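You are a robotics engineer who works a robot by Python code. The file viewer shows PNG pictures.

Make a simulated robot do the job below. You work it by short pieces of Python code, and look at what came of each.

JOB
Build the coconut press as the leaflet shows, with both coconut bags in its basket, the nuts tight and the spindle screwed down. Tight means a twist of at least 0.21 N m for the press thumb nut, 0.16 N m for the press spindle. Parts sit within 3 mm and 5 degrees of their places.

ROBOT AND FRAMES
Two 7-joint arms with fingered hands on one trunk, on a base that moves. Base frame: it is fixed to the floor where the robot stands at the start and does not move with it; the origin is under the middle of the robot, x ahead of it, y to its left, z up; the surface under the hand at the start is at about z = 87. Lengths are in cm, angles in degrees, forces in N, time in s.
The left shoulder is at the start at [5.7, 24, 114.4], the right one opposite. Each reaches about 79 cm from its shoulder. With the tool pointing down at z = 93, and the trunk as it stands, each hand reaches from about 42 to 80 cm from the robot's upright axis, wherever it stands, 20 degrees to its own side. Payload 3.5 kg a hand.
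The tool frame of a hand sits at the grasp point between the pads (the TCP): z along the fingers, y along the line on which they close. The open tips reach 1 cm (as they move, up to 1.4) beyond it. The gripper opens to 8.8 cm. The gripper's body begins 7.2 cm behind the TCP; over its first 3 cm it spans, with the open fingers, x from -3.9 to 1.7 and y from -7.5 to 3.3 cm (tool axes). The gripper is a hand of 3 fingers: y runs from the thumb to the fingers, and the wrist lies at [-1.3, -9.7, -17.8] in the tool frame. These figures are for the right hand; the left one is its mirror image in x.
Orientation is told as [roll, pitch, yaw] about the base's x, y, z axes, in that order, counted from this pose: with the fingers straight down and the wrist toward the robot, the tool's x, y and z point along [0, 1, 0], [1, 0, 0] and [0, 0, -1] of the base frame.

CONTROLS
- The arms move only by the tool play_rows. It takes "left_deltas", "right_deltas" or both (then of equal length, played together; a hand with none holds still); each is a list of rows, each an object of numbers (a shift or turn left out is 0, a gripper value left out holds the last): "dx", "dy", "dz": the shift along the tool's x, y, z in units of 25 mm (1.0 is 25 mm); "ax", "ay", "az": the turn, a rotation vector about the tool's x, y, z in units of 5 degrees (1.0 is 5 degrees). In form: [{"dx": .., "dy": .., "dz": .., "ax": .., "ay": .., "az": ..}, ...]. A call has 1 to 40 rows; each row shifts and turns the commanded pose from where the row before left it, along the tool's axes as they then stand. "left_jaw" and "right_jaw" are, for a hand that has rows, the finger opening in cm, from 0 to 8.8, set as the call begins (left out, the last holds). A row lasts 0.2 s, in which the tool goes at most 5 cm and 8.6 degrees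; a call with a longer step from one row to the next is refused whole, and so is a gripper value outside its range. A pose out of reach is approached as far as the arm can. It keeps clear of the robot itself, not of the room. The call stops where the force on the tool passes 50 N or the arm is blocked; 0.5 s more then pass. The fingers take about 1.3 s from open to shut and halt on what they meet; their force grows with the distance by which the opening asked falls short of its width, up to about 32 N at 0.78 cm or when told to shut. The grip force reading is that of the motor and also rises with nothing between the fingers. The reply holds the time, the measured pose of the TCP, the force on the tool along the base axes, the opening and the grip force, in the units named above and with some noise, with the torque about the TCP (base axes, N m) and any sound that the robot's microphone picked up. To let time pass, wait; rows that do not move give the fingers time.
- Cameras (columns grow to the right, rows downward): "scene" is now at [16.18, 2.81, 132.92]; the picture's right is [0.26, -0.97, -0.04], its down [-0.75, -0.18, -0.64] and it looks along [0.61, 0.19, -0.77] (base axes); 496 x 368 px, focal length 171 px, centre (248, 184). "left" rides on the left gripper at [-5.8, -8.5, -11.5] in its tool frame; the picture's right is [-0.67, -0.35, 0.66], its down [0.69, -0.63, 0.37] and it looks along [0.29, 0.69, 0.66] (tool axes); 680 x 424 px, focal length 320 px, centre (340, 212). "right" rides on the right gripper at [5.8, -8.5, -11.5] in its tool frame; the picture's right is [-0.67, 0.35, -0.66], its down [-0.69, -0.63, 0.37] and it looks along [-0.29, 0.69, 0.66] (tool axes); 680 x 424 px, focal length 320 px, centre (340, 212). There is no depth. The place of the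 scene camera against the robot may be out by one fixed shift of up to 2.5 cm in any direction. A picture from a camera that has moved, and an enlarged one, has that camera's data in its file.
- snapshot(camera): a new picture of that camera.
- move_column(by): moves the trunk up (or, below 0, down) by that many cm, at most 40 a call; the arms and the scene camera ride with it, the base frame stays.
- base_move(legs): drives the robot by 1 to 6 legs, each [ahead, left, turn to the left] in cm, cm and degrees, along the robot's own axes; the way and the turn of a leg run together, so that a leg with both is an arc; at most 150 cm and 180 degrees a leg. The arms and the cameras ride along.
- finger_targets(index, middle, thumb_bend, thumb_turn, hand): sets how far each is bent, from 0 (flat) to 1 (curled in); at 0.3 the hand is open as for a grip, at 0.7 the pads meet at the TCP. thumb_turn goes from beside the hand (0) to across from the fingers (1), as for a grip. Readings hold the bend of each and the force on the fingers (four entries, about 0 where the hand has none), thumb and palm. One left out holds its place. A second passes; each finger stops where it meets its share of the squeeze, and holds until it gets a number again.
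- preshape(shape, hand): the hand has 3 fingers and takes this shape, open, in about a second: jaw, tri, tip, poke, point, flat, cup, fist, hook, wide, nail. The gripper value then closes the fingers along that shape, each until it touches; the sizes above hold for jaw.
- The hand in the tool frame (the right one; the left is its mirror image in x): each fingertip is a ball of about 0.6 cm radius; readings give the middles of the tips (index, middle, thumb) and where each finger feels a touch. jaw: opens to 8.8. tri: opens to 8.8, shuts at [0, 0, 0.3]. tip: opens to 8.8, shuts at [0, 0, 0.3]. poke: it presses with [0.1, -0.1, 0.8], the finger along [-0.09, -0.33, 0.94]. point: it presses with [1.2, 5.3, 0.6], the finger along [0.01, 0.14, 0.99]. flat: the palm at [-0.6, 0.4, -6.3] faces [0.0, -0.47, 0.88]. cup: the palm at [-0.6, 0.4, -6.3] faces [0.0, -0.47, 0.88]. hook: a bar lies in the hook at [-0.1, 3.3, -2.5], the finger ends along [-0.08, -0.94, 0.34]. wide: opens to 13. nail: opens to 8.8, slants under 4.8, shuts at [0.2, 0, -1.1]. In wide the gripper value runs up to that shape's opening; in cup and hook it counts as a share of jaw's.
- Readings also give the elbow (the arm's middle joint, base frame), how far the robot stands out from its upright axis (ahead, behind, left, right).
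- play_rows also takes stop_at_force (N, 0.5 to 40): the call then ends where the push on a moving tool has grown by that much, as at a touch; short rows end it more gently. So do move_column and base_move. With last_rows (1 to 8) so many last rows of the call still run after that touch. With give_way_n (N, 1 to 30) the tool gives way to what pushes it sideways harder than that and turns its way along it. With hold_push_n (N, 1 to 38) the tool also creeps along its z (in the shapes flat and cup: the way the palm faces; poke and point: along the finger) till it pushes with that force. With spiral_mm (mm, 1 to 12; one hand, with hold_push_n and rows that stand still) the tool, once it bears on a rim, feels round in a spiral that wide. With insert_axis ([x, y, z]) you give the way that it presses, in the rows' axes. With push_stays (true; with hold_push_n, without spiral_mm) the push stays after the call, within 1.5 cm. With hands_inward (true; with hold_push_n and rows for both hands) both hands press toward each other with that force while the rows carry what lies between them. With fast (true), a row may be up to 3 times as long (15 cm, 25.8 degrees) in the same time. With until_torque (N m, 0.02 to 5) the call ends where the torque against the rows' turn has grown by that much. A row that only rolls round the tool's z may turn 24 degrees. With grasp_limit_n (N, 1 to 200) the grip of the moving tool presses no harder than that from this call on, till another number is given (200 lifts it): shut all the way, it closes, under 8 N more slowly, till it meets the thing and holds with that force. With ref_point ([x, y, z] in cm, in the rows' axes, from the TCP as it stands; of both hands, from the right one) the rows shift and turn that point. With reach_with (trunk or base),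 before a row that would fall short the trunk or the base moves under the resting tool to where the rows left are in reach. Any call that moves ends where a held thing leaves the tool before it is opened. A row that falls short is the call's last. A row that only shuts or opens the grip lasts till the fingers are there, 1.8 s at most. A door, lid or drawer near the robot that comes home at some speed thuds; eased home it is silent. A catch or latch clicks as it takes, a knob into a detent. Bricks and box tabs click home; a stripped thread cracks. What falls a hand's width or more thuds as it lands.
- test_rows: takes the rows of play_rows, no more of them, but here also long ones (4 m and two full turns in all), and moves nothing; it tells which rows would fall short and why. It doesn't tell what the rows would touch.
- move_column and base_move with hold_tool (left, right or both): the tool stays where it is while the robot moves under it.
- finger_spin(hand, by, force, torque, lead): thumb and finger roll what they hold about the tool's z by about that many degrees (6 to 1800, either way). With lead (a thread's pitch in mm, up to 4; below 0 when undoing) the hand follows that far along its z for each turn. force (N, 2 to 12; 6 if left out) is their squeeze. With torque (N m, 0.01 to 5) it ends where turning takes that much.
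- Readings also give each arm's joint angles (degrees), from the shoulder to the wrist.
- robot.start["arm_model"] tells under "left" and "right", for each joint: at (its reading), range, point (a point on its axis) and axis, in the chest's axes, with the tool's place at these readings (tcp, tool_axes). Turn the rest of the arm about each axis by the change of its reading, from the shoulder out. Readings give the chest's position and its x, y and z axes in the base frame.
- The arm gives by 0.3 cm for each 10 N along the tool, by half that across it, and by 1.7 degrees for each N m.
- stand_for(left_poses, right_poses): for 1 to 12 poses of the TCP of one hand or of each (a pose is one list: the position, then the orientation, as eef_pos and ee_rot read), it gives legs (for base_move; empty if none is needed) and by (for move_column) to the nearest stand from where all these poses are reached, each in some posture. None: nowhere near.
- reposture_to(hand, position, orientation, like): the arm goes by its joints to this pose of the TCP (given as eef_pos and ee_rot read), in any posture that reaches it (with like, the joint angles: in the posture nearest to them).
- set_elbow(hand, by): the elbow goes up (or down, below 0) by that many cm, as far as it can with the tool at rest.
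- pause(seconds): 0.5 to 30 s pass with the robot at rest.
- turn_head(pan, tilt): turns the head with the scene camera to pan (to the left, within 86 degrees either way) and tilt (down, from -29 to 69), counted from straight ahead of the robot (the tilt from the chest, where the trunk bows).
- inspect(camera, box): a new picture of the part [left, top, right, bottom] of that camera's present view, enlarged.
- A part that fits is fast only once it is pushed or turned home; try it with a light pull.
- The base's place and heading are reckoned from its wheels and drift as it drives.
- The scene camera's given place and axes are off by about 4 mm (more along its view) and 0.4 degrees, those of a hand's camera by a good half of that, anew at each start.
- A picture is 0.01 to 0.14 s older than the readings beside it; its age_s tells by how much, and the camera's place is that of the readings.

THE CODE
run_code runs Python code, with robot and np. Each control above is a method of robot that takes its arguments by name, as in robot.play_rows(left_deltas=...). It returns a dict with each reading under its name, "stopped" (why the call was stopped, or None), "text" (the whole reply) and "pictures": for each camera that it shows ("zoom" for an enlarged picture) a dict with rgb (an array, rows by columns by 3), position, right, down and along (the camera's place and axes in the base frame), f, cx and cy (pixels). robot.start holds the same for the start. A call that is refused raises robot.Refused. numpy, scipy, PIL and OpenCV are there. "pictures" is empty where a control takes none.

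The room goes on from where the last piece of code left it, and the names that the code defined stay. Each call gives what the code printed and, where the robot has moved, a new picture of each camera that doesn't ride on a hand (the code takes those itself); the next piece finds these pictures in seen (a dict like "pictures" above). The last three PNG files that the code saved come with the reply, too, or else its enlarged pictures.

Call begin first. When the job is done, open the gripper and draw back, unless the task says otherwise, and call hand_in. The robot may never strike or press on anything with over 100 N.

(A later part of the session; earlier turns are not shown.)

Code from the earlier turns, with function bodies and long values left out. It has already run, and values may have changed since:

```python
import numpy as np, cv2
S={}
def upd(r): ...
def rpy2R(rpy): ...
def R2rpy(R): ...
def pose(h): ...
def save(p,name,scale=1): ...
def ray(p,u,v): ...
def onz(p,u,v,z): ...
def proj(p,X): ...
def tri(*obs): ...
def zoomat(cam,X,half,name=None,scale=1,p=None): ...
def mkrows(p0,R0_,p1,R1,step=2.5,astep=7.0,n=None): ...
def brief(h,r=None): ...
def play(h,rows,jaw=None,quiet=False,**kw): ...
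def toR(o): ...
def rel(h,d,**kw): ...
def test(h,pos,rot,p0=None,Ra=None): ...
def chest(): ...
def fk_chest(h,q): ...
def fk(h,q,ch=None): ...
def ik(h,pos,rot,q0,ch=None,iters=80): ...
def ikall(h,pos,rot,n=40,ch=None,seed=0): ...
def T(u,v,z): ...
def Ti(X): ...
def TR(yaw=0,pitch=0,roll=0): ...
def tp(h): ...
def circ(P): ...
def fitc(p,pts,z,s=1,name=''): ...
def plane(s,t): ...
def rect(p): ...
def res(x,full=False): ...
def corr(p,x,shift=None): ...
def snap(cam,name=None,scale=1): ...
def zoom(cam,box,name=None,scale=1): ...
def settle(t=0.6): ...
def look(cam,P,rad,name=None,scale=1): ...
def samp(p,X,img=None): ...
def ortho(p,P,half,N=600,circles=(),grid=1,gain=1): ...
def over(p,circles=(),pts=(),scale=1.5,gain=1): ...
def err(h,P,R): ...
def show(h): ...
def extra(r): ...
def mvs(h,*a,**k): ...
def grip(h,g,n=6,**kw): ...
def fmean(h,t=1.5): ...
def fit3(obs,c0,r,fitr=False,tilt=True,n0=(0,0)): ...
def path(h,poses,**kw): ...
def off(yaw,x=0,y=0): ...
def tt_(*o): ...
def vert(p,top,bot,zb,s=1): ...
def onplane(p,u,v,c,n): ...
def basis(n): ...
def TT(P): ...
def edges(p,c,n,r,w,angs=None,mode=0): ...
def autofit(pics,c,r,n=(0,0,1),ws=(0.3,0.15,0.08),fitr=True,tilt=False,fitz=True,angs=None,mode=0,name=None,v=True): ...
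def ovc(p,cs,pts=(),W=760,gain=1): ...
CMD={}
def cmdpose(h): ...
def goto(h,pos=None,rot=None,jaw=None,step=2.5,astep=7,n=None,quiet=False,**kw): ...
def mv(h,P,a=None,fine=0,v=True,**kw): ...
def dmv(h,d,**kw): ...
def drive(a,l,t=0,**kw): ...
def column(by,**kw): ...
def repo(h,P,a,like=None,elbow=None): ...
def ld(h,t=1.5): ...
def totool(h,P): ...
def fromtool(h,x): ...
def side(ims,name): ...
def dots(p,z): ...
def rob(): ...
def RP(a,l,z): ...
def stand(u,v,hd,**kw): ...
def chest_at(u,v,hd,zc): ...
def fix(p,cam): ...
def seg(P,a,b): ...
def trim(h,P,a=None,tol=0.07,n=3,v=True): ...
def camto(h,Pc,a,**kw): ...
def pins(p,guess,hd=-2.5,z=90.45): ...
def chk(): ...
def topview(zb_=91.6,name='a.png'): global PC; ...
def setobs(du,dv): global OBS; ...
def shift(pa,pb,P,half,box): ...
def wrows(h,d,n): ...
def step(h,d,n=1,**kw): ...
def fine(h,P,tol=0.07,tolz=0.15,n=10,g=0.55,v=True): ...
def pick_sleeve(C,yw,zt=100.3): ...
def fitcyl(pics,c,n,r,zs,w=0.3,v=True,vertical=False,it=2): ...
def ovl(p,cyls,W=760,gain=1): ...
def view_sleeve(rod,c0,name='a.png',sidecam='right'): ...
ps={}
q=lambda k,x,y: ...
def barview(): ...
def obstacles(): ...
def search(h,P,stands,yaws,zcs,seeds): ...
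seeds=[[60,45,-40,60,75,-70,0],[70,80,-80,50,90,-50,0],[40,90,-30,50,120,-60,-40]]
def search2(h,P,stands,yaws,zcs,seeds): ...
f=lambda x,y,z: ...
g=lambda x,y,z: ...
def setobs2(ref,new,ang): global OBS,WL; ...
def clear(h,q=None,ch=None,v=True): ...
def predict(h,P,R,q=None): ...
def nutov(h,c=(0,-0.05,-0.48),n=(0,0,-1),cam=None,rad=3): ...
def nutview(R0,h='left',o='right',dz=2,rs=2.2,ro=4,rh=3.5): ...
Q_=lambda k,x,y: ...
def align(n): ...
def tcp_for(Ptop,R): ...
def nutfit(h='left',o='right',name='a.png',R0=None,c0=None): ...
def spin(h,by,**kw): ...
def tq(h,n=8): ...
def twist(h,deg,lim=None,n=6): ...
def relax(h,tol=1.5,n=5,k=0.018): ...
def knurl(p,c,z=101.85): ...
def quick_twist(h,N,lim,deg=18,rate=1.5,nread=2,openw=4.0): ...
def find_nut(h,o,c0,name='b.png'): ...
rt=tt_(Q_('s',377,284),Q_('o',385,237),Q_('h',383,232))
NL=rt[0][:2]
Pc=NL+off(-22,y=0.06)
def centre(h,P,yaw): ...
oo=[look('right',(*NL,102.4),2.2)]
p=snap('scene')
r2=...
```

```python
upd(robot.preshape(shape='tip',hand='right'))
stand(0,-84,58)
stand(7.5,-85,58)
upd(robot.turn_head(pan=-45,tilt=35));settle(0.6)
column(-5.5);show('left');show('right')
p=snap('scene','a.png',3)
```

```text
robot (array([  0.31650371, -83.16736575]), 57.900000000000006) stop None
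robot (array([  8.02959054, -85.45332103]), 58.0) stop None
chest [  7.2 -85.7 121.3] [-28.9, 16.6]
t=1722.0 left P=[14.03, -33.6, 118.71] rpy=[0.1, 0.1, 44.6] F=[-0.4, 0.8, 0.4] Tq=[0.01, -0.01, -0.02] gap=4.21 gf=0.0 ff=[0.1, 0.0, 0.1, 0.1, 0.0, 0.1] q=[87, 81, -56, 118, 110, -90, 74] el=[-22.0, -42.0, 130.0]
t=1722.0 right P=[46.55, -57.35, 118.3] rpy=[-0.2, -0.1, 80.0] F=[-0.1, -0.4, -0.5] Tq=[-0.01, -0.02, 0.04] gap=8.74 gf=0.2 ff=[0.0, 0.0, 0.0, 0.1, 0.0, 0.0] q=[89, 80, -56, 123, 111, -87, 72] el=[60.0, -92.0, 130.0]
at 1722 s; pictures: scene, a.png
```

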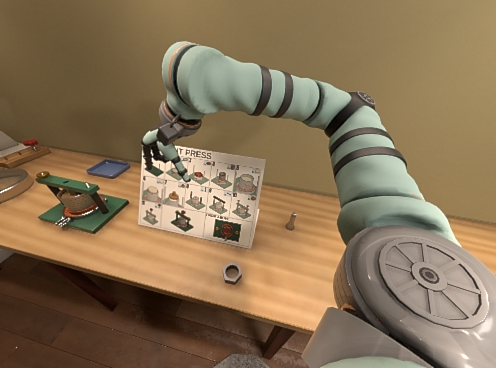

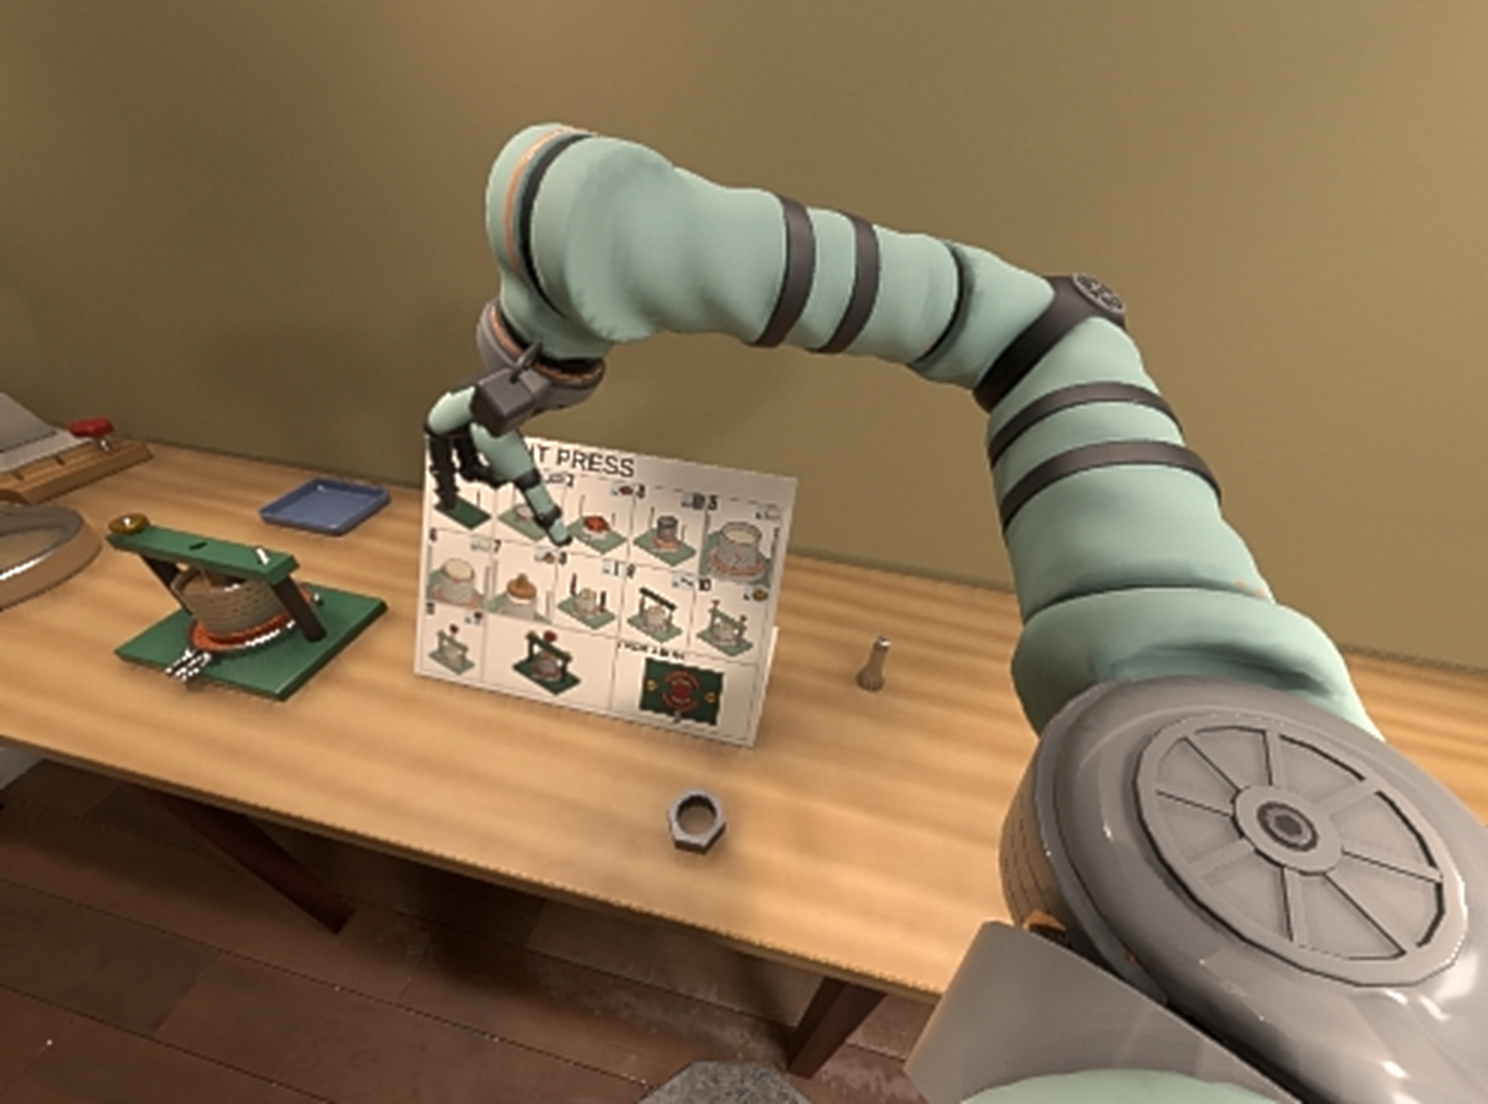

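```python
g=lambda x,y,z:Ti(onz(p,x/3,y/3,z)).round(2)
print('TL',g(426,428,113.4),'TR',g(797,478,113.4),'BL',g(416,673,87),'BR',g(753,746,87),'foot',g(778,627,87),'cone',g(882,638,94.8),'back',g(800,560,87),g(1010,590,87),g(150,450,87))
mvs('right',(60,-70,120),70)
mvs('right',(76,-76,118),60)
pa=snap('right','a.png',1.5)
```

```text
TL [ 65.06 -34.56 113.4 ] TR [ 67.35 -76.   113.4 ] BL [ 51.59 -34.17  87.  ] BR [ 52.65 -76.32  87.  ] foot [ 71.55 -75.89  87.  ] cone [ 65.67 -88.79  94.8 ] back [ 87.51 -76.81  87.  ] [  89.78 -110.34   87.  ] [84.25 51.32 87.  ]
t=1724.8 right P=[60.13, -70.2, 120.23] rpy=[-0.1, -0.1, 69.9] F=[0.4, 0.1, 0.1] Tq=[-0.01, -0.02, 0.03] gap=8.74 gf=0.1 ff=[0.0, 0.0, 0.0, 0.0, 0.0, 0.1] q=[76, 113, -53, 120, 124, -73, 42] el=[55.0, -108.0, 133.0]
t=1727.7 right P=[76.15, -75.72, 118.06] rpy=[0.2, 0.2, 60.1] F=[-0.0, 0.4, 0.5] Tq=[0.02, -0.01, -0.02] gap=8.74 gf=0.0 ff=[0.1, 0.0, 0.0, 0.1, 0.0, 0.0] q=[69, 112, -60, 92, 130, -69, 17] el=[55.0, -108.0, 132.0]
at 1728 s; pictures: scene, a.png
```

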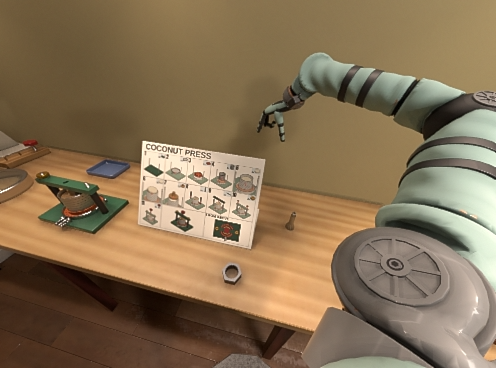

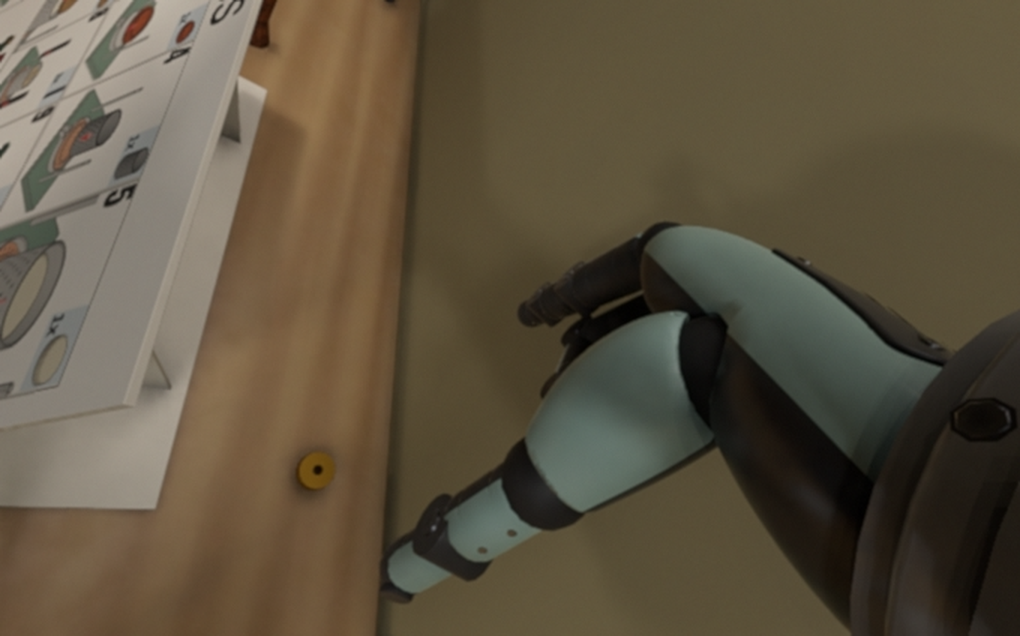

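```python
f=lambda x,y,z:Ti(onz(pa,x/1.5,y/1.5,z)).round(2)
n2=f(318,469,88.5);print('nut2',n2)
print('back edge',f(418,50,87),f(402,270,87),f(389,470,87),f(378,630,87))
print('leaflet top',f(133,405,113.4),f(260,5,113.4),'foot',f(155,509,87),f(266,91,87),'strut',f(170,388,87))
setobs2(np.array([66.5,-76.4]),np.array([67.3,-76.0]),1.8)
WL=(np.array([88.0,-72.0]),np.array([1,0.035]))
N2=n2[:2];yn=58
qq=None
for z in (110,104,98,93,88.1): qq=predict('right',(*N2,z),TR(yn),qq)
```

```text
nut2 [ 81.6  -72.71  88.5 ]
back edge [ 87.82 -10.45  87.  ] [ 88.33 -49.83  87.  ] [ 88.77 -71.93  87.  ] [ 88.97 -84.6   87.  ]
leaflet top [ 67.41 -76.08 113.4 ] [ 67.1 -58.1 113.4] foot [ 71.46 -76.05  87.  ] [ 70.59 -34.07  87.  ] strut [ 70.22 -67.62  87.  ]
pred [ 81.6 -72.7 110. ] 0.0 [65, 100, -65, 79, 123, -58, 10] el [  58. -103.  129.]
   clear [(2.3, 'hand', 'wall'), (3.3, 'wrist', 'wall'), (5.8, 'fore', 'wall'), (7.4, 'cam', 'leaflet')]
pred [ 81.6 -72.7 104. ] 0.01 [59, 98, -67, 80, 120, -48, 7] el [  59. -103.  127.]
   clear [(2.3, 'hand', 'wall'), (2.9, 'cam', 'leaflet'), (3.3, 'wrist', 'wall'), (4.5, 'camarm', 'leaflet')]
pred [ 81.6 -72.7  98. ] 0.01 [54, 94, -69, 79, 117, -38, 3] el [  59. -102.  125.]
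   clear [(1.9, 'cam', 'leaflet'), (2.3, 'hand', 'wall'), (3.3, 'wrist', 'wall'), (3.9, 'camarm', 'leaflet')]
pred [ 81.6 -72.7  93. ] 0.01 [50, 89, -71, 76, 116, -32, 0] el [  60. -101.  123.]
   clear [(2.3, 'hand', 'wall'), (3.3, 'wrist', 'wall'), (4.3, 'cam', 'leaflet'), (5.8, 'fore', 'wall')]
pred [ 81.6 -72.7  88.1] 0.01 [46, 84, -71, 71, 116, -27, -5] el [  60. -100.  120.]
   clear [(2.3, 'hand', 'wall'), (3.3, 'wrist', 'wall'), (5.8, 'fore', 'wall'), (6.7, 'cam', 'leaflet')]
at 1728 s; pictures: none, as the robot has not moved
```

```python
WL=(np.array([88.5,-72.0]),np.array([1,0.02]))
upd(robot.set_elbow(hand='right',by=-5));CMD.pop('right',None);settle(0.6)
grip('right',4.6,n=4)
mvs('right',(80.5,-78,108),yn,step=1.2);clear('right')
v1=look('right',(*N2,88.5),3)
mvs('right',(81,-78,99),yn,step=0.8,stop_at_force=4);clear('right')
mvs('right',(81.2,-77,93),yn,step=0.8,stop_at_force=4);clear('right')
mvs('right',(*N2,92),yn,step=0.6,stop_at_force=4);clear('right')
v2=look('right',(*N2,88.5),3)
side([ortho(v1,(*N2,88.5),2.5,N=600,grid=0.5,gain=1.4),ortho(v2,(*N2,88.5),2.5,N=600,grid=0.5,gain=1.4)],'a.png')
print(Ti(v1['position']),Ti(v2['position']))
```

```text
t=1731.6 right P=[76.04, -75.72, 118.14] rpy=[0.2, 0.2, 60.1] F=[0.9, -0.1, 0.2] Tq=[-0.01, 0.03, -0.01] gap=4.5 gf=0.1 ff=[0.1, 0.1, 0.0, 0.0, 0.0, 0.0] q=[81, 112, -71, 92, 129, -70, 17] el=[55.0, -108.0, 132.0]
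   tips [[-0.03, 2.89, 0.38], [-0.75, -0.24, -3.95], [-0.01, -2.89, 0.26]]
t=1734.5 right P=[80.51, -78.16, 108.0] rpy=[0.0, -0.2, 57.7] F=[0.2, 0.2, -0.2] Tq=[0.03, 0.02, -0.01] gap=4.5 gf=0.0 ff=[0.1, 0.0, 0.0, 0.1, 0.0, 0.1] q=[70, 110, -80, 88, 129, -48, 1] el=[56.0, -107.0, 131.0]
   clear [(3.9, 'hand', 'wall'), (4.9, 'wrist', 'wall'), (7.4, 'fore', 'wall'), (7.6, 'cam', 'leaflet')]
t=1739.0 right P=[81.15, -78.27, 98.82] rpy=[0.0, -0.2, 57.7] F=[0.3, -0.6, 0.1] Tq=[-0.0, -0.01, 0.0] gap=4.5 gf=0.0 ff=[0.0, 0.1, 0.0, 0.0, 0.0, 0.1] q=[61, 104, -84, 86, 129, -32, -9] el=[57.0, -105.0, 129.0]
   clear [(3.4, 'hand', 'wall'), (4.4, 'wrist', 'wall'), (5.6, 'cam', 'leaflet'), (6.8, 'fore', 'wall')]
t=1742.4 right P=[81.26, -77.21, 92.85] rpy=[0.0, -0.2, 57.7] F=[-0.2, 0.2, -0.2] Tq=[-0.02, 0.01, 0.02] gap=4.5 gf=0.0 ff=[0.0, 0.0, 0.0, 0.0, 0.0, 0.1] q=[55, 97, -85, 81, 129, -24, -14] el=[59.0, -103.0, 126.0]
   clear [(3.2, 'hand', 'wall'), (4.1, 'wrist', 'wall'), (6.4, 'cam', 'leaflet'), (6.6, 'fore', 'wall')]
t=1745.0 right P=[81.58, -72.94, 91.93] rpy=[0.0, -0.2, 57.7] F=[0.7, -0.4, 0.4] Tq=[0.03, 0.03, 0.0] gap=4.5 gf=0.1 ff=[0.1, 0.1, 0.1, 0.0, 0.0, 0.0] q=[62, 90, -90, 76, 124, -25, -7] el=[60.0, -100.0, 124.0]
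   clear [(2.8, 'hand', 'wall'), (3.8, 'wrist', 'wall'), (4.8, 'cam', 'leaflet'), (6.2, 'fore', 'wall')]
[ 71.0023872  -82.29580249 119.27142329] [ 71.96343961 -77.03057717 103.21132738]
at 1745 s; pictures: scene, a.png
```

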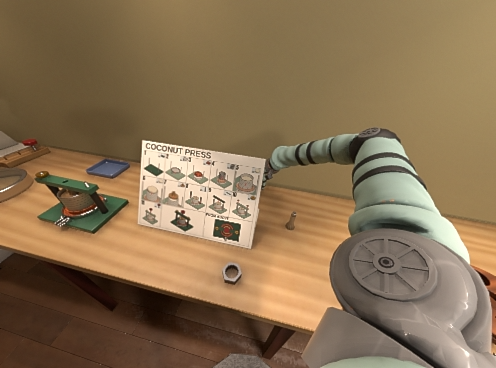

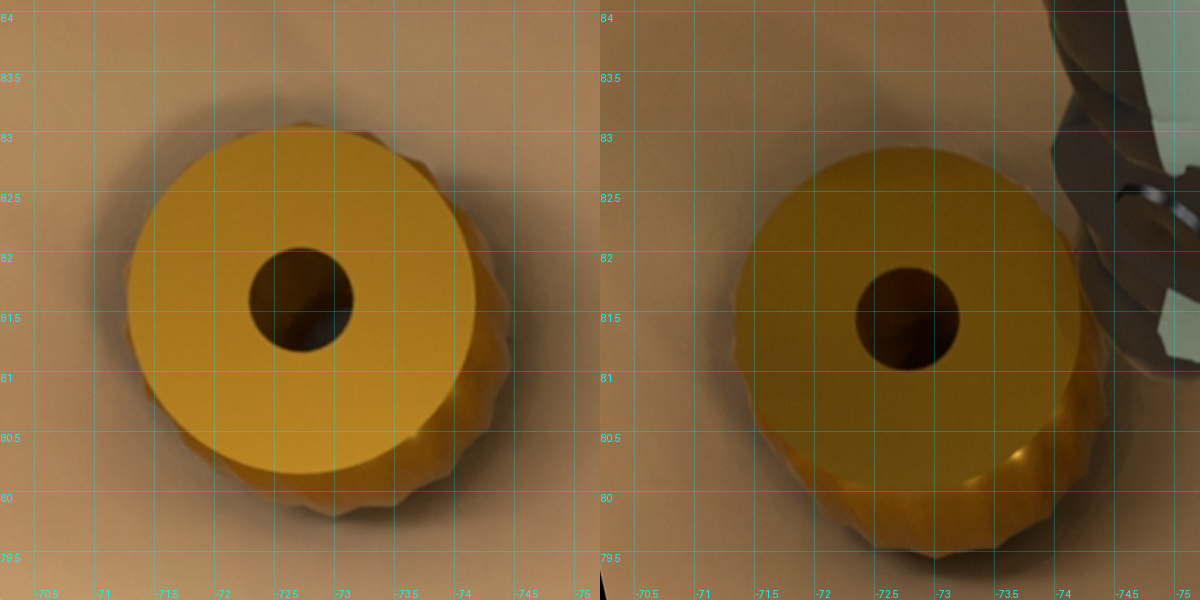

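```python
N2=np.array([81.55,-72.72]);Pg=N2+off(yn,y=0.03)
mvs('right',(*Pg,90),yn,step=0.4,stop_at_force=3)
fine('right',(*Pg,89.8),tol=0.08,tolz=0.2)
v3=look('right',(*N2,88.5),3)
mvs('right',(*Pg,88.4),yn,step=0.2,stop_at_force=3)
fine('right',(*Pg,88.15),tol=0.06,tolz=0.08);clear('right');print(S['right_finger forces'])
v4=look('right',(*N2,88.5),3.5)
side([ortho(v3,(*N2,88.5),2.5,N=600,grid=0.5,gain=1.4),ortho(v4,(*N2,88.5),2.5,N=600,grid=0.5,gain=1.4),over(v4,pts=[fromtool('right',t) for t in S['right_fingertips']],scale=1.2,gain=1.4)],'a.png')
```

```text
t=1747.1 right P=[81.67, -72.78, 89.95] rpy=[0.0, -0.2, 57.7] F=[-0.1, 0.1, 0.8] Tq=[-0.02, -0.0, 0.0] gap=4.5 gf=0.0 ff=[0.0, 0.0, 0.0, 0.0, 0.0, 0.0] q=[60, 88, -89, 74, 125, -23, -9] el=[60.0, -99.0, 123.0]
fine 2 err [ 0.05  0.05 -0.01]
t=1751.5 right P=[81.58, -72.77, 88.48] rpy=[0.0, -0.2, 57.7] F=[0.8, -0.5, 0.4] Tq=[-0.02, -0.02, -0.01] gap=4.5 gf=0.0 ff=[0.1, 0.1, 0.0, 0.1, 0.1, 0.0] q=[57, 86, -88, 72, 125, -21, -11] el=[60.0, -99.0, 122.0]
fine 7 err [ 0.03 -0.02 -0.06]
   clear [(2.8, 'hand', 'wall'), (3.8, 'wrist', 'wall'), (6.3, 'fore', 'wall'), (6.5, 'cam', 'leaflet')]
[0.0, 0.0, 0.1, 0.1, 0.1, 0.0]
at 1758 s; pictures: scene, a.png
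```

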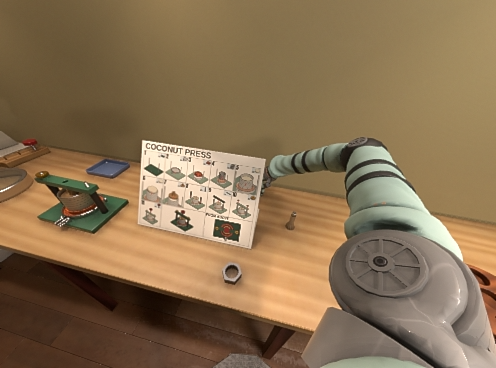

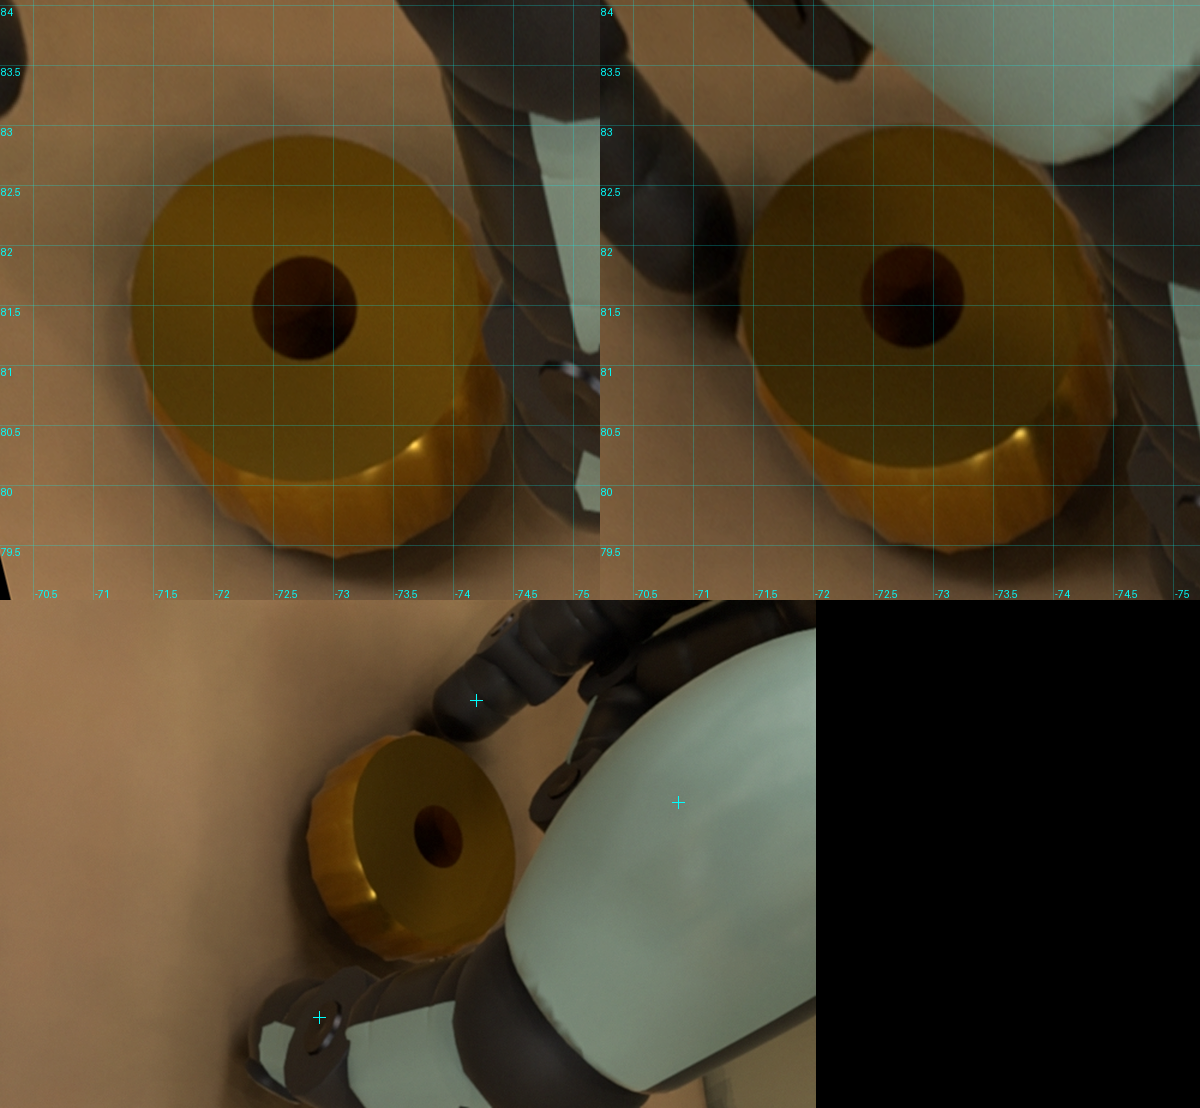

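```python
S.pop('right_touch',None)
grip('right',0,grasp_limit_n=8,n=8);ld('right',0.5)
step('right',(0,0,1.0),4);ld('right',1.5);print(S['right_fingertips'])
p1,i1=nutov('right',c=(0,-0.03,-0.3))
assert Ti(S['right_mean force'])[2]<-0.35 and S['right_finger_gap']>2
mvs('right',(81.3,-74,92),yn,step=0.6,stop_at_force=4)
mvs('right',(81,-78,96),yn,step=0.6,stop_at_force=4);clear('right')
mvs('right',(80.5,-78,108),yn,step=0.8,stop_at_force=4);clear('right')
mvs('right',(76,-76,120),60,step=1.0);ld('right',0.5)
p2,i2=nutov('right',c=(0,-0.03,-0.3));side([i1,i2],'a.png')
```

```text
t=1760.4 right P=[81.54, -72.68, 88.21] rpy=[0.0, -0.2, 57.7] F=[-0.0, 0.4, 0.0] Tq=[0.02, -0.05, -0.02] gap=2.53 gf=7.9 ff=[7.3, 0.0, 0.0, 0.0, 7.1, 0.1] q=[57, 86, -88, 72, 125, -21, -11] el=[60.0, -99.0, 122.0]
   tips [[-0.08, 1.92, 0.28], [-0.74, -0.2, -4.87], [0.08, -1.9, 0.3]]
meanF [-0.22  0.2  -0.34] Tq [-0.07  0.01 -0.01] ff [7.2, 0.0, 0.0, 0.0, 7.2, 0.0] touch [[-0.07, 1.59, 0.29], None, [-0.13, -1.5, 0.23]]
meanF [-0.   -0.09 -0.7 ] Tq [-0.01 -0.04  0.  ] ff [6.8, 0.1, 0.0, 0.1, 7.1, 0.0] touch [[-0.13, 1.49, 0.31], None, [-0.18, -1.44, 0.2]]
[[-0.04, 1.78, 0.33], [-0.74, -0.2, -4.87], [0.08, -1.9, 0.3]]
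t=1765.8 right P=[81.35, -74.05, 91.96] rpy=[0.0, -0.2, 57.7] F=[0.8, -0.4, -1.1] Tq=[0.0, -0.04, 0.01] gap=2.51 gf=7.8 ff=[6.8, 0.0, 0.0, 0.0, 6.9, 0.0] q=[60, 92, -88, 78, 124, -24, -8] el=[59.0, -101.0, 124.0]
t=1769.1 right P=[80.96, -78.06, 96.04] rpy=[0.0, -0.2, 57.7] F=[0.3, -0.2, -0.5] Tq=[-0.01, 0.03, -0.01] gap=2.5 gf=8.5 ff=[7.0, 0.0, 0.0, 0.1, 7.1, 0.0] q=[58, 102, -85, 84, 129, -28, -12] el=[58.0, -104.0, 127.0]
   clear [(3.6, 'hand', 'wall'), (4.5, 'wrist', 'wall'), (6.0, 'cam', 'leaflet'), (7.0, 'fore', 'wall')]
t=1774.8 right P=[80.56, -78.08, 108.02] rpy=[0.0, -0.2, 57.7] F=[-0.1, -0.3, -0.6] Tq=[-0.04, -0.01, -0.01] gap=2.47 gf=8.1 ff=[7.1, 0.0, 0.1, 0.0, 7.2, 0.0] q=[66, 110, -76, 88, 129, -48, 1] el=[56.0, -107.0, 131.0]
   clear [(4.1, 'hand', 'wall'), (5.0, 'wrist', 'wall'), (7.5, 'fore', 'wall'), (7.6, 'cam', 'leaflet')]
t=1778.3 right P=[75.79, -76.05, 119.92] rpy=[0.1, -0.1, 59.6] F=[0.5, -0.3, 0.6] Tq=[0.02, 0.02, -0.04] gap=2.47 gf=7.6 ff=[6.7, 0.0, 0.1, 0.0, 6.8, 0.0] q=[75, 113, -62, 92, 130, -73, 19] el=[55.0, -108.0, 132.0]
meanF [-0.17 -0.2  -0.73] Tq [ 0.01 -0.01  0.01] ff [6.8, 0.1, 0.1, 0.0, 6.8, 0.0] touch [[-0.04, 1.51, 0.33], None, [0.01, -1.51, 0.23]]
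at 1779 s; pictures: scene, a.png
```

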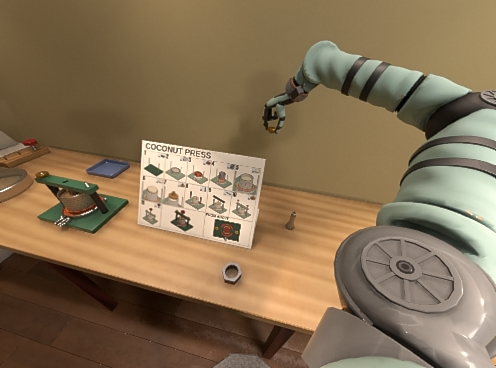

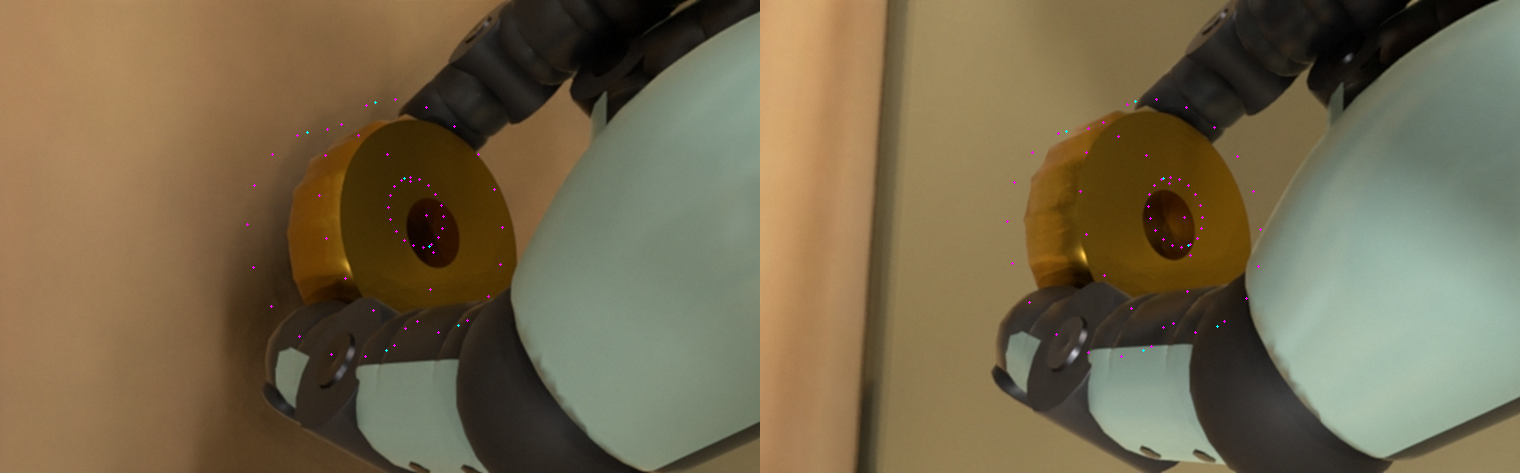

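```python
mvs('right',(60,-70,121),70,step=1.0)
mvs('right',(48,-58,120),78,step=1.0)
column(5.5)
stand(0,-84,0)
stand(0,-6,0)
upd(robot.turn_head(pan=-5,tilt=40));settle(0.6);show('left');show('right');ld('right',0.5)
p=snap('scene','a.png',2)
```

```text
t=1783.4 right P=[59.85, -70.05, 121.12] rpy=[-0.1, -0.1, 69.7] F=[0.3, -0.4, -0.8] Tq=[0.01, -0.01, 0.0] gap=2.38 gf=8.2 ff=[6.8, 0.0, 0.0, 0.0, 6.9, 0.0] q=[78, 112, -52, 120, 126, -76, 43] el=[54.0, -108.0, 133.0]
t=1788.2 right P=[47.84, -58.07, 119.88] rpy=[-0.1, 0.0, 77.9] F=[0.6, -0.6, -0.3] Tq=[-0.02, 0.02, 0.03] gap=2.38 gf=7.8 ff=[6.9, 0.0, 0.0, 0.0, 7.0, 0.0] q=[91, 82, -56, 122, 115, -89, 71] el=[59.0, -93.0, 131.0]
chest [  6.5 -86.7 126.5] [-34.3, 11.2]
robot (array([ -0.52563726, -84.30085531]), 0.10000000000000142) stop None
robot (array([-0.06811726, -5.61878635]), 0.6000000000000014) stop None
t=1801.3 left P=[46.94, 17.21, 123.99] rpy=[0.1, 0.1, -12.8] F=[0.1, -1.0, 0.6] Tq=[0.03, 0.03, 0.02] gap=4.21 gf=0.1 ff=[0.0, 0.1, 0.0, 0.1, 0.0, 0.1] q=[86, 79, -57, 115, 110, -89, 72] el=[20.0, 42.0, 135.0]
t=1801.3 right P=[44.68, -24.47, 125.41] rpy=[-0.2, -0.1, 20.6] F=[1.4, -0.6, -0.3] Tq=[0.01, 0.02, 0.02] gap=2.43 gf=7.8 ff=[6.6, 0.0, 0.0, 0.1, 6.6, 0.1] q=[89, 80, -58, 119, 114, -88, 70] el=[21.0, -53.0, 136.0]
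meanF [ 0.24 -0.36 -0.7 ] Tq [ 0.02 -0.02  0.  ] ff [6.4, 0.0, 0.0, 0.1, 6.6, 0.0] touch [[-0.11, 1.46, 0.28], None, [-0.04, -1.56, 0.3]]
at 1802 s; pictures: scene, a.png
```

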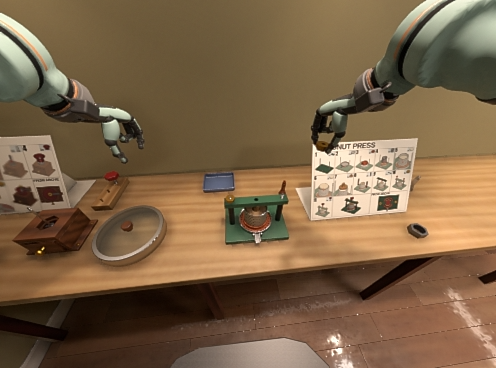

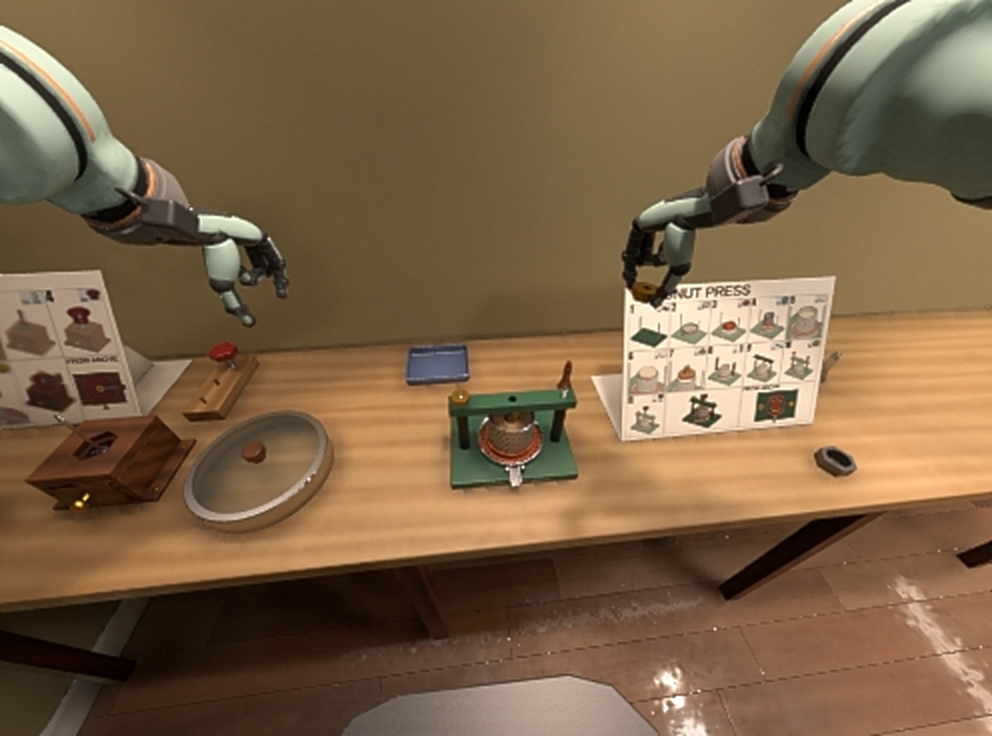

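```python
RR=Ti(onz(p,565/2,388/2,103.2));print(RR)
mvs('left',(45,5,110),-62)
mvs('right',(RR[0],RR[1],112),25,step=1.2)
mvs('right',(RR[0],RR[1],107),25,step=0.8)
nutview(RR,h='right',o='left')
```

```text
[ 51.49247177 -20.41722948 103.2       ]
t=1804.9 left P=[44.88, 4.93, 110.3] rpy=[-0.3, -0.2, -62.2] F=[0.0, 0.0, 0.1] Tq=[0.0, 0.0, 0.0] gap=4.21 gf=0.0 ff=[0.0, 0.1, 0.1, 0.0, 0.1, 0.0] q=[67, 59, -55, 111, 105, -70, 22] el=[26.0, 39.0, 125.0]
t=1809.1 right P=[51.44, -20.33, 112.1] rpy=[0.0, 0.1, 24.8] F=[0.4, -0.1, -0.9] Tq=[-0.01, 0.01, 0.02] gap=2.42 gf=8.1 ff=[6.5, 0.0, 0.0, 0.0, 6.5, 0.0] q=[75, 64, -63, 109, 90, -75, 62] el=[27.0, -49.0, 129.0]
t=1811.4 right P=[51.44, -20.05, 107.23] rpy=[0.0, 0.1, 24.8] F=[-0.2, -1.0, -1.6] Tq=[-0.03, 0.04, 0.0] gap=2.42 gf=7.6 ff=[6.5, 0.0, 0.0, 0.0, 6.5, 0.0] q=[69, 62, -64, 109, 81, -71, 63] el=[26.0, -49.0, 126.0]
at 1811 s; pictures: scene, a.png
```

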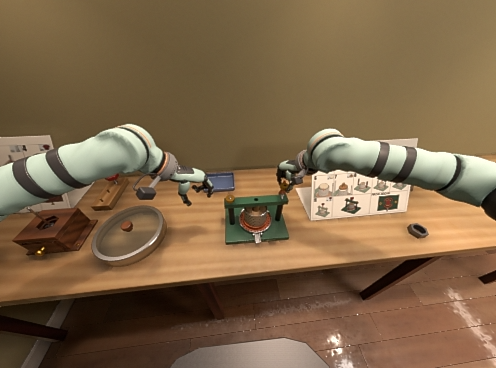

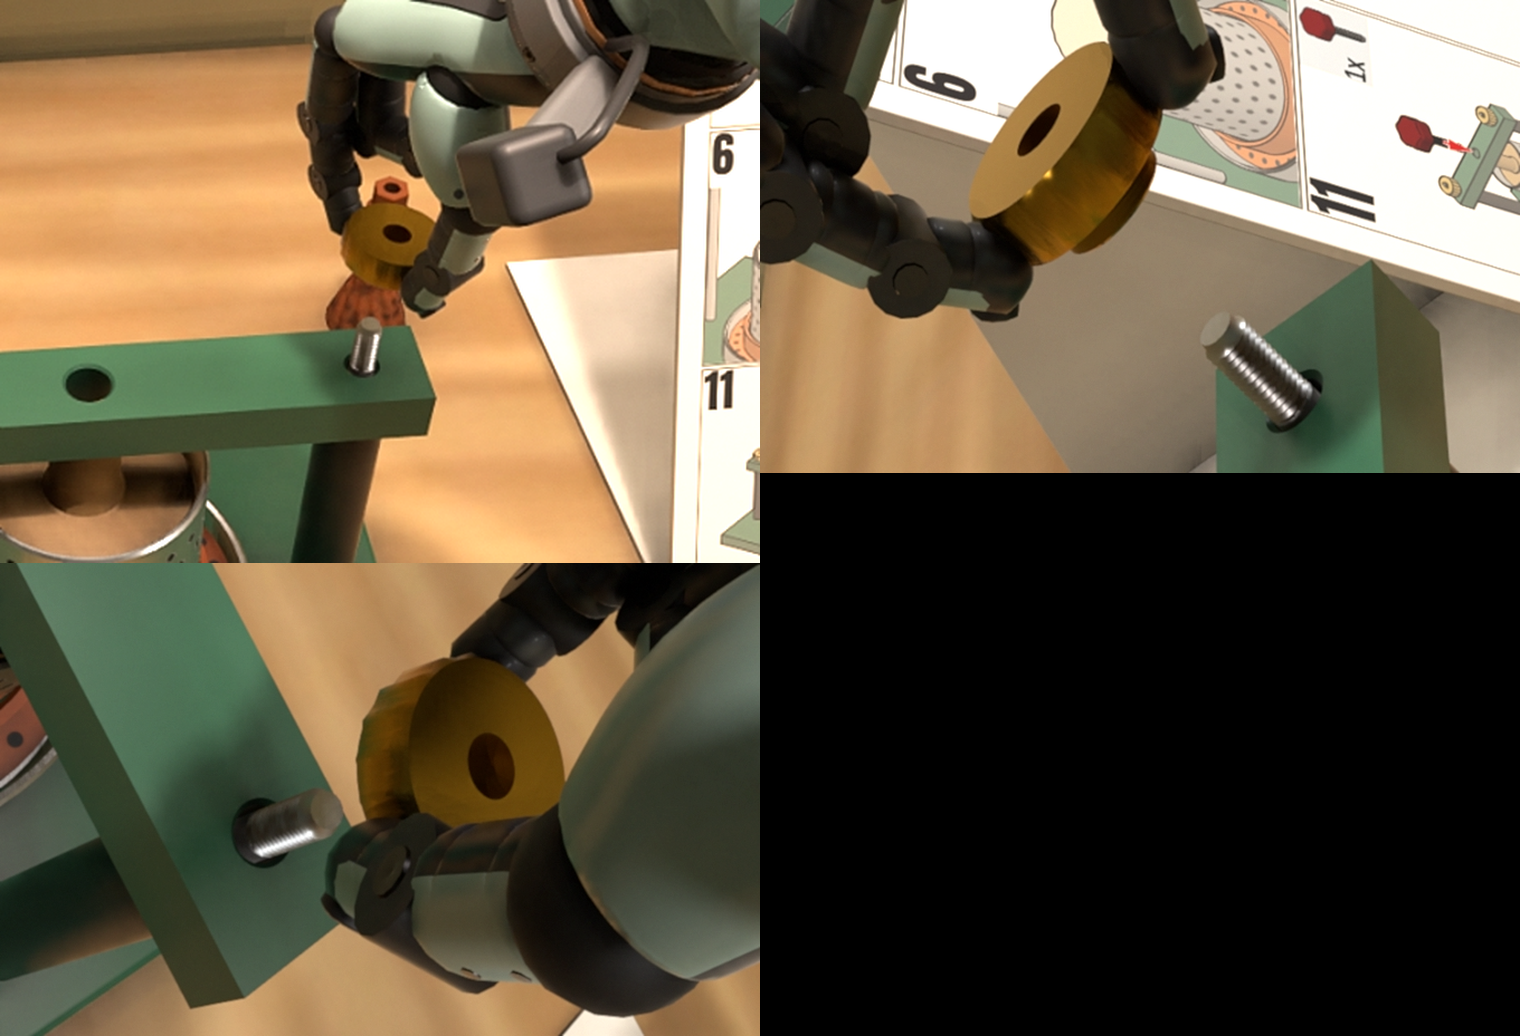

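```python
nt=tt_(Q_('s',396.5,233),Q_('o',279,130),Q_('h',491.5,203));print('nut top',nt,'tool',totool('right',nt[0]).round(2))
rt=tt_(Q_('s',371,324),Q_('o',457,328),Q_('h',326,246));print('rod',rt)
RR=rt[0]
ps['o2']=look('left',nt[0]-np.array([0,0,0.5]),2.2);ps['h2']=look('right',nt[0]-np.array([0,0,0.5]),2.2)
cN,nN,rN=autofit([ps['o2'],ps['h2'],ps['s']],nt[0],1.44,tilt=True,ws=(0.2,0.1,0.06))
cB,nB,rB=autofit([ps['o2'],ps['h2']],nt[0],0.435,tilt=True,ws=(0.12,0.06))
side([ovl(ps[k],[(cN,nN,rN,0,0),(cB,nB,rB,0,0)],gain=1.6) for k in ('o2','h2')],'b.png')
```

```text
nut top (array([ 51.38, -20.66, 107.18]), [0.05, 0.03, 0.03]) tool [-0.53 -0.31  0.05]
rod (array([ 51.54, -20.47, 103.16]), [0.04, 0.03, 0.02])
fit c [ 51.39 -20.69 107.15] n [ 0.049 -0.086  0.995] dia 2.94 inl 198 / 237
fit c [ 51.39 -20.69 107.15] n [ 0.055 -0.094  0.994] dia 0.89 inl 180 / 180
at 1811 s; pictures: b.png
```

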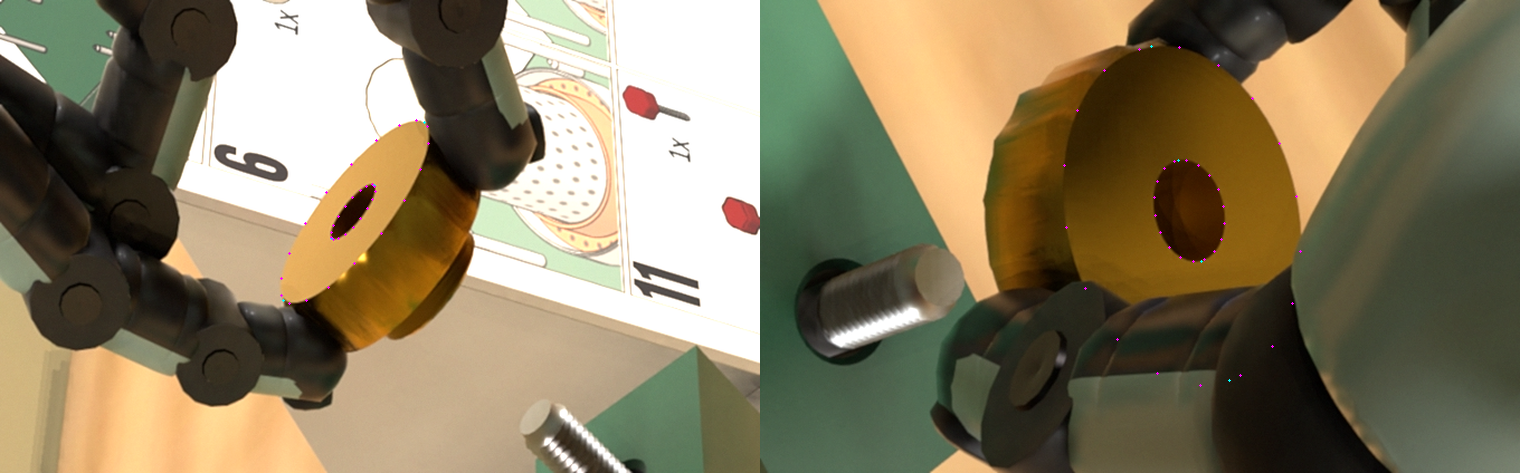

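```python
for i in range(3):
    settle(0.5);p_=snap('right');raw=robot.snapshot(camera='right')['pictures']['right']
    print(tp('right'),'cam-implied',Ti(np.array(raw['position'])-pose('right')[1]@np.array([5.8,-8.5,-11.5])).round(2),'nut in tool',totool('right',cN).round(2))
print(S['right_fingertips'])
ps['o2']=look('left',cN-np.array([0,0,0.5]),3);ps['h2']=look('right',cN-np.array([0,0,0.5]),3);ps['s']=look('scene',cN,1.5)
side([over(ps[k],pts=[fromtool('right',t) for t in S['right_fingertips']]+[cN],scale=760/ps[k]['rgb'].shape[1],gain=1.5) for k in ('o2','h2','s')],'a.png')
```

```text
(array([ 51.44, -20.05, 107.24]), array([ 0. ,  0.1, 24.8])) cam-implied [ 51.16 -20.29 107.13] nut in tool [-0.56 -0.32  0.09]
(array([ 51.44, -20.05, 107.24]), array([ 0. ,  0.1, 24.8])) cam-implied [ 51.16 -20.29 107.13] nut in tool [-0.56 -0.32  0.09]
(array([ 51.44, -20.05, 107.24]), array([ 0. ,  0.1, 24.8])) cam-implied [ 51.16 -20.29 107.13] nut in tool [-0.56 -0.32  0.09]
[[-0.04, 1.78, 0.33], [-0.74, -0.2, -4.87], [-0.04, -1.87, 0.28]]
at 1813 s; pictures: scene, a.png
```

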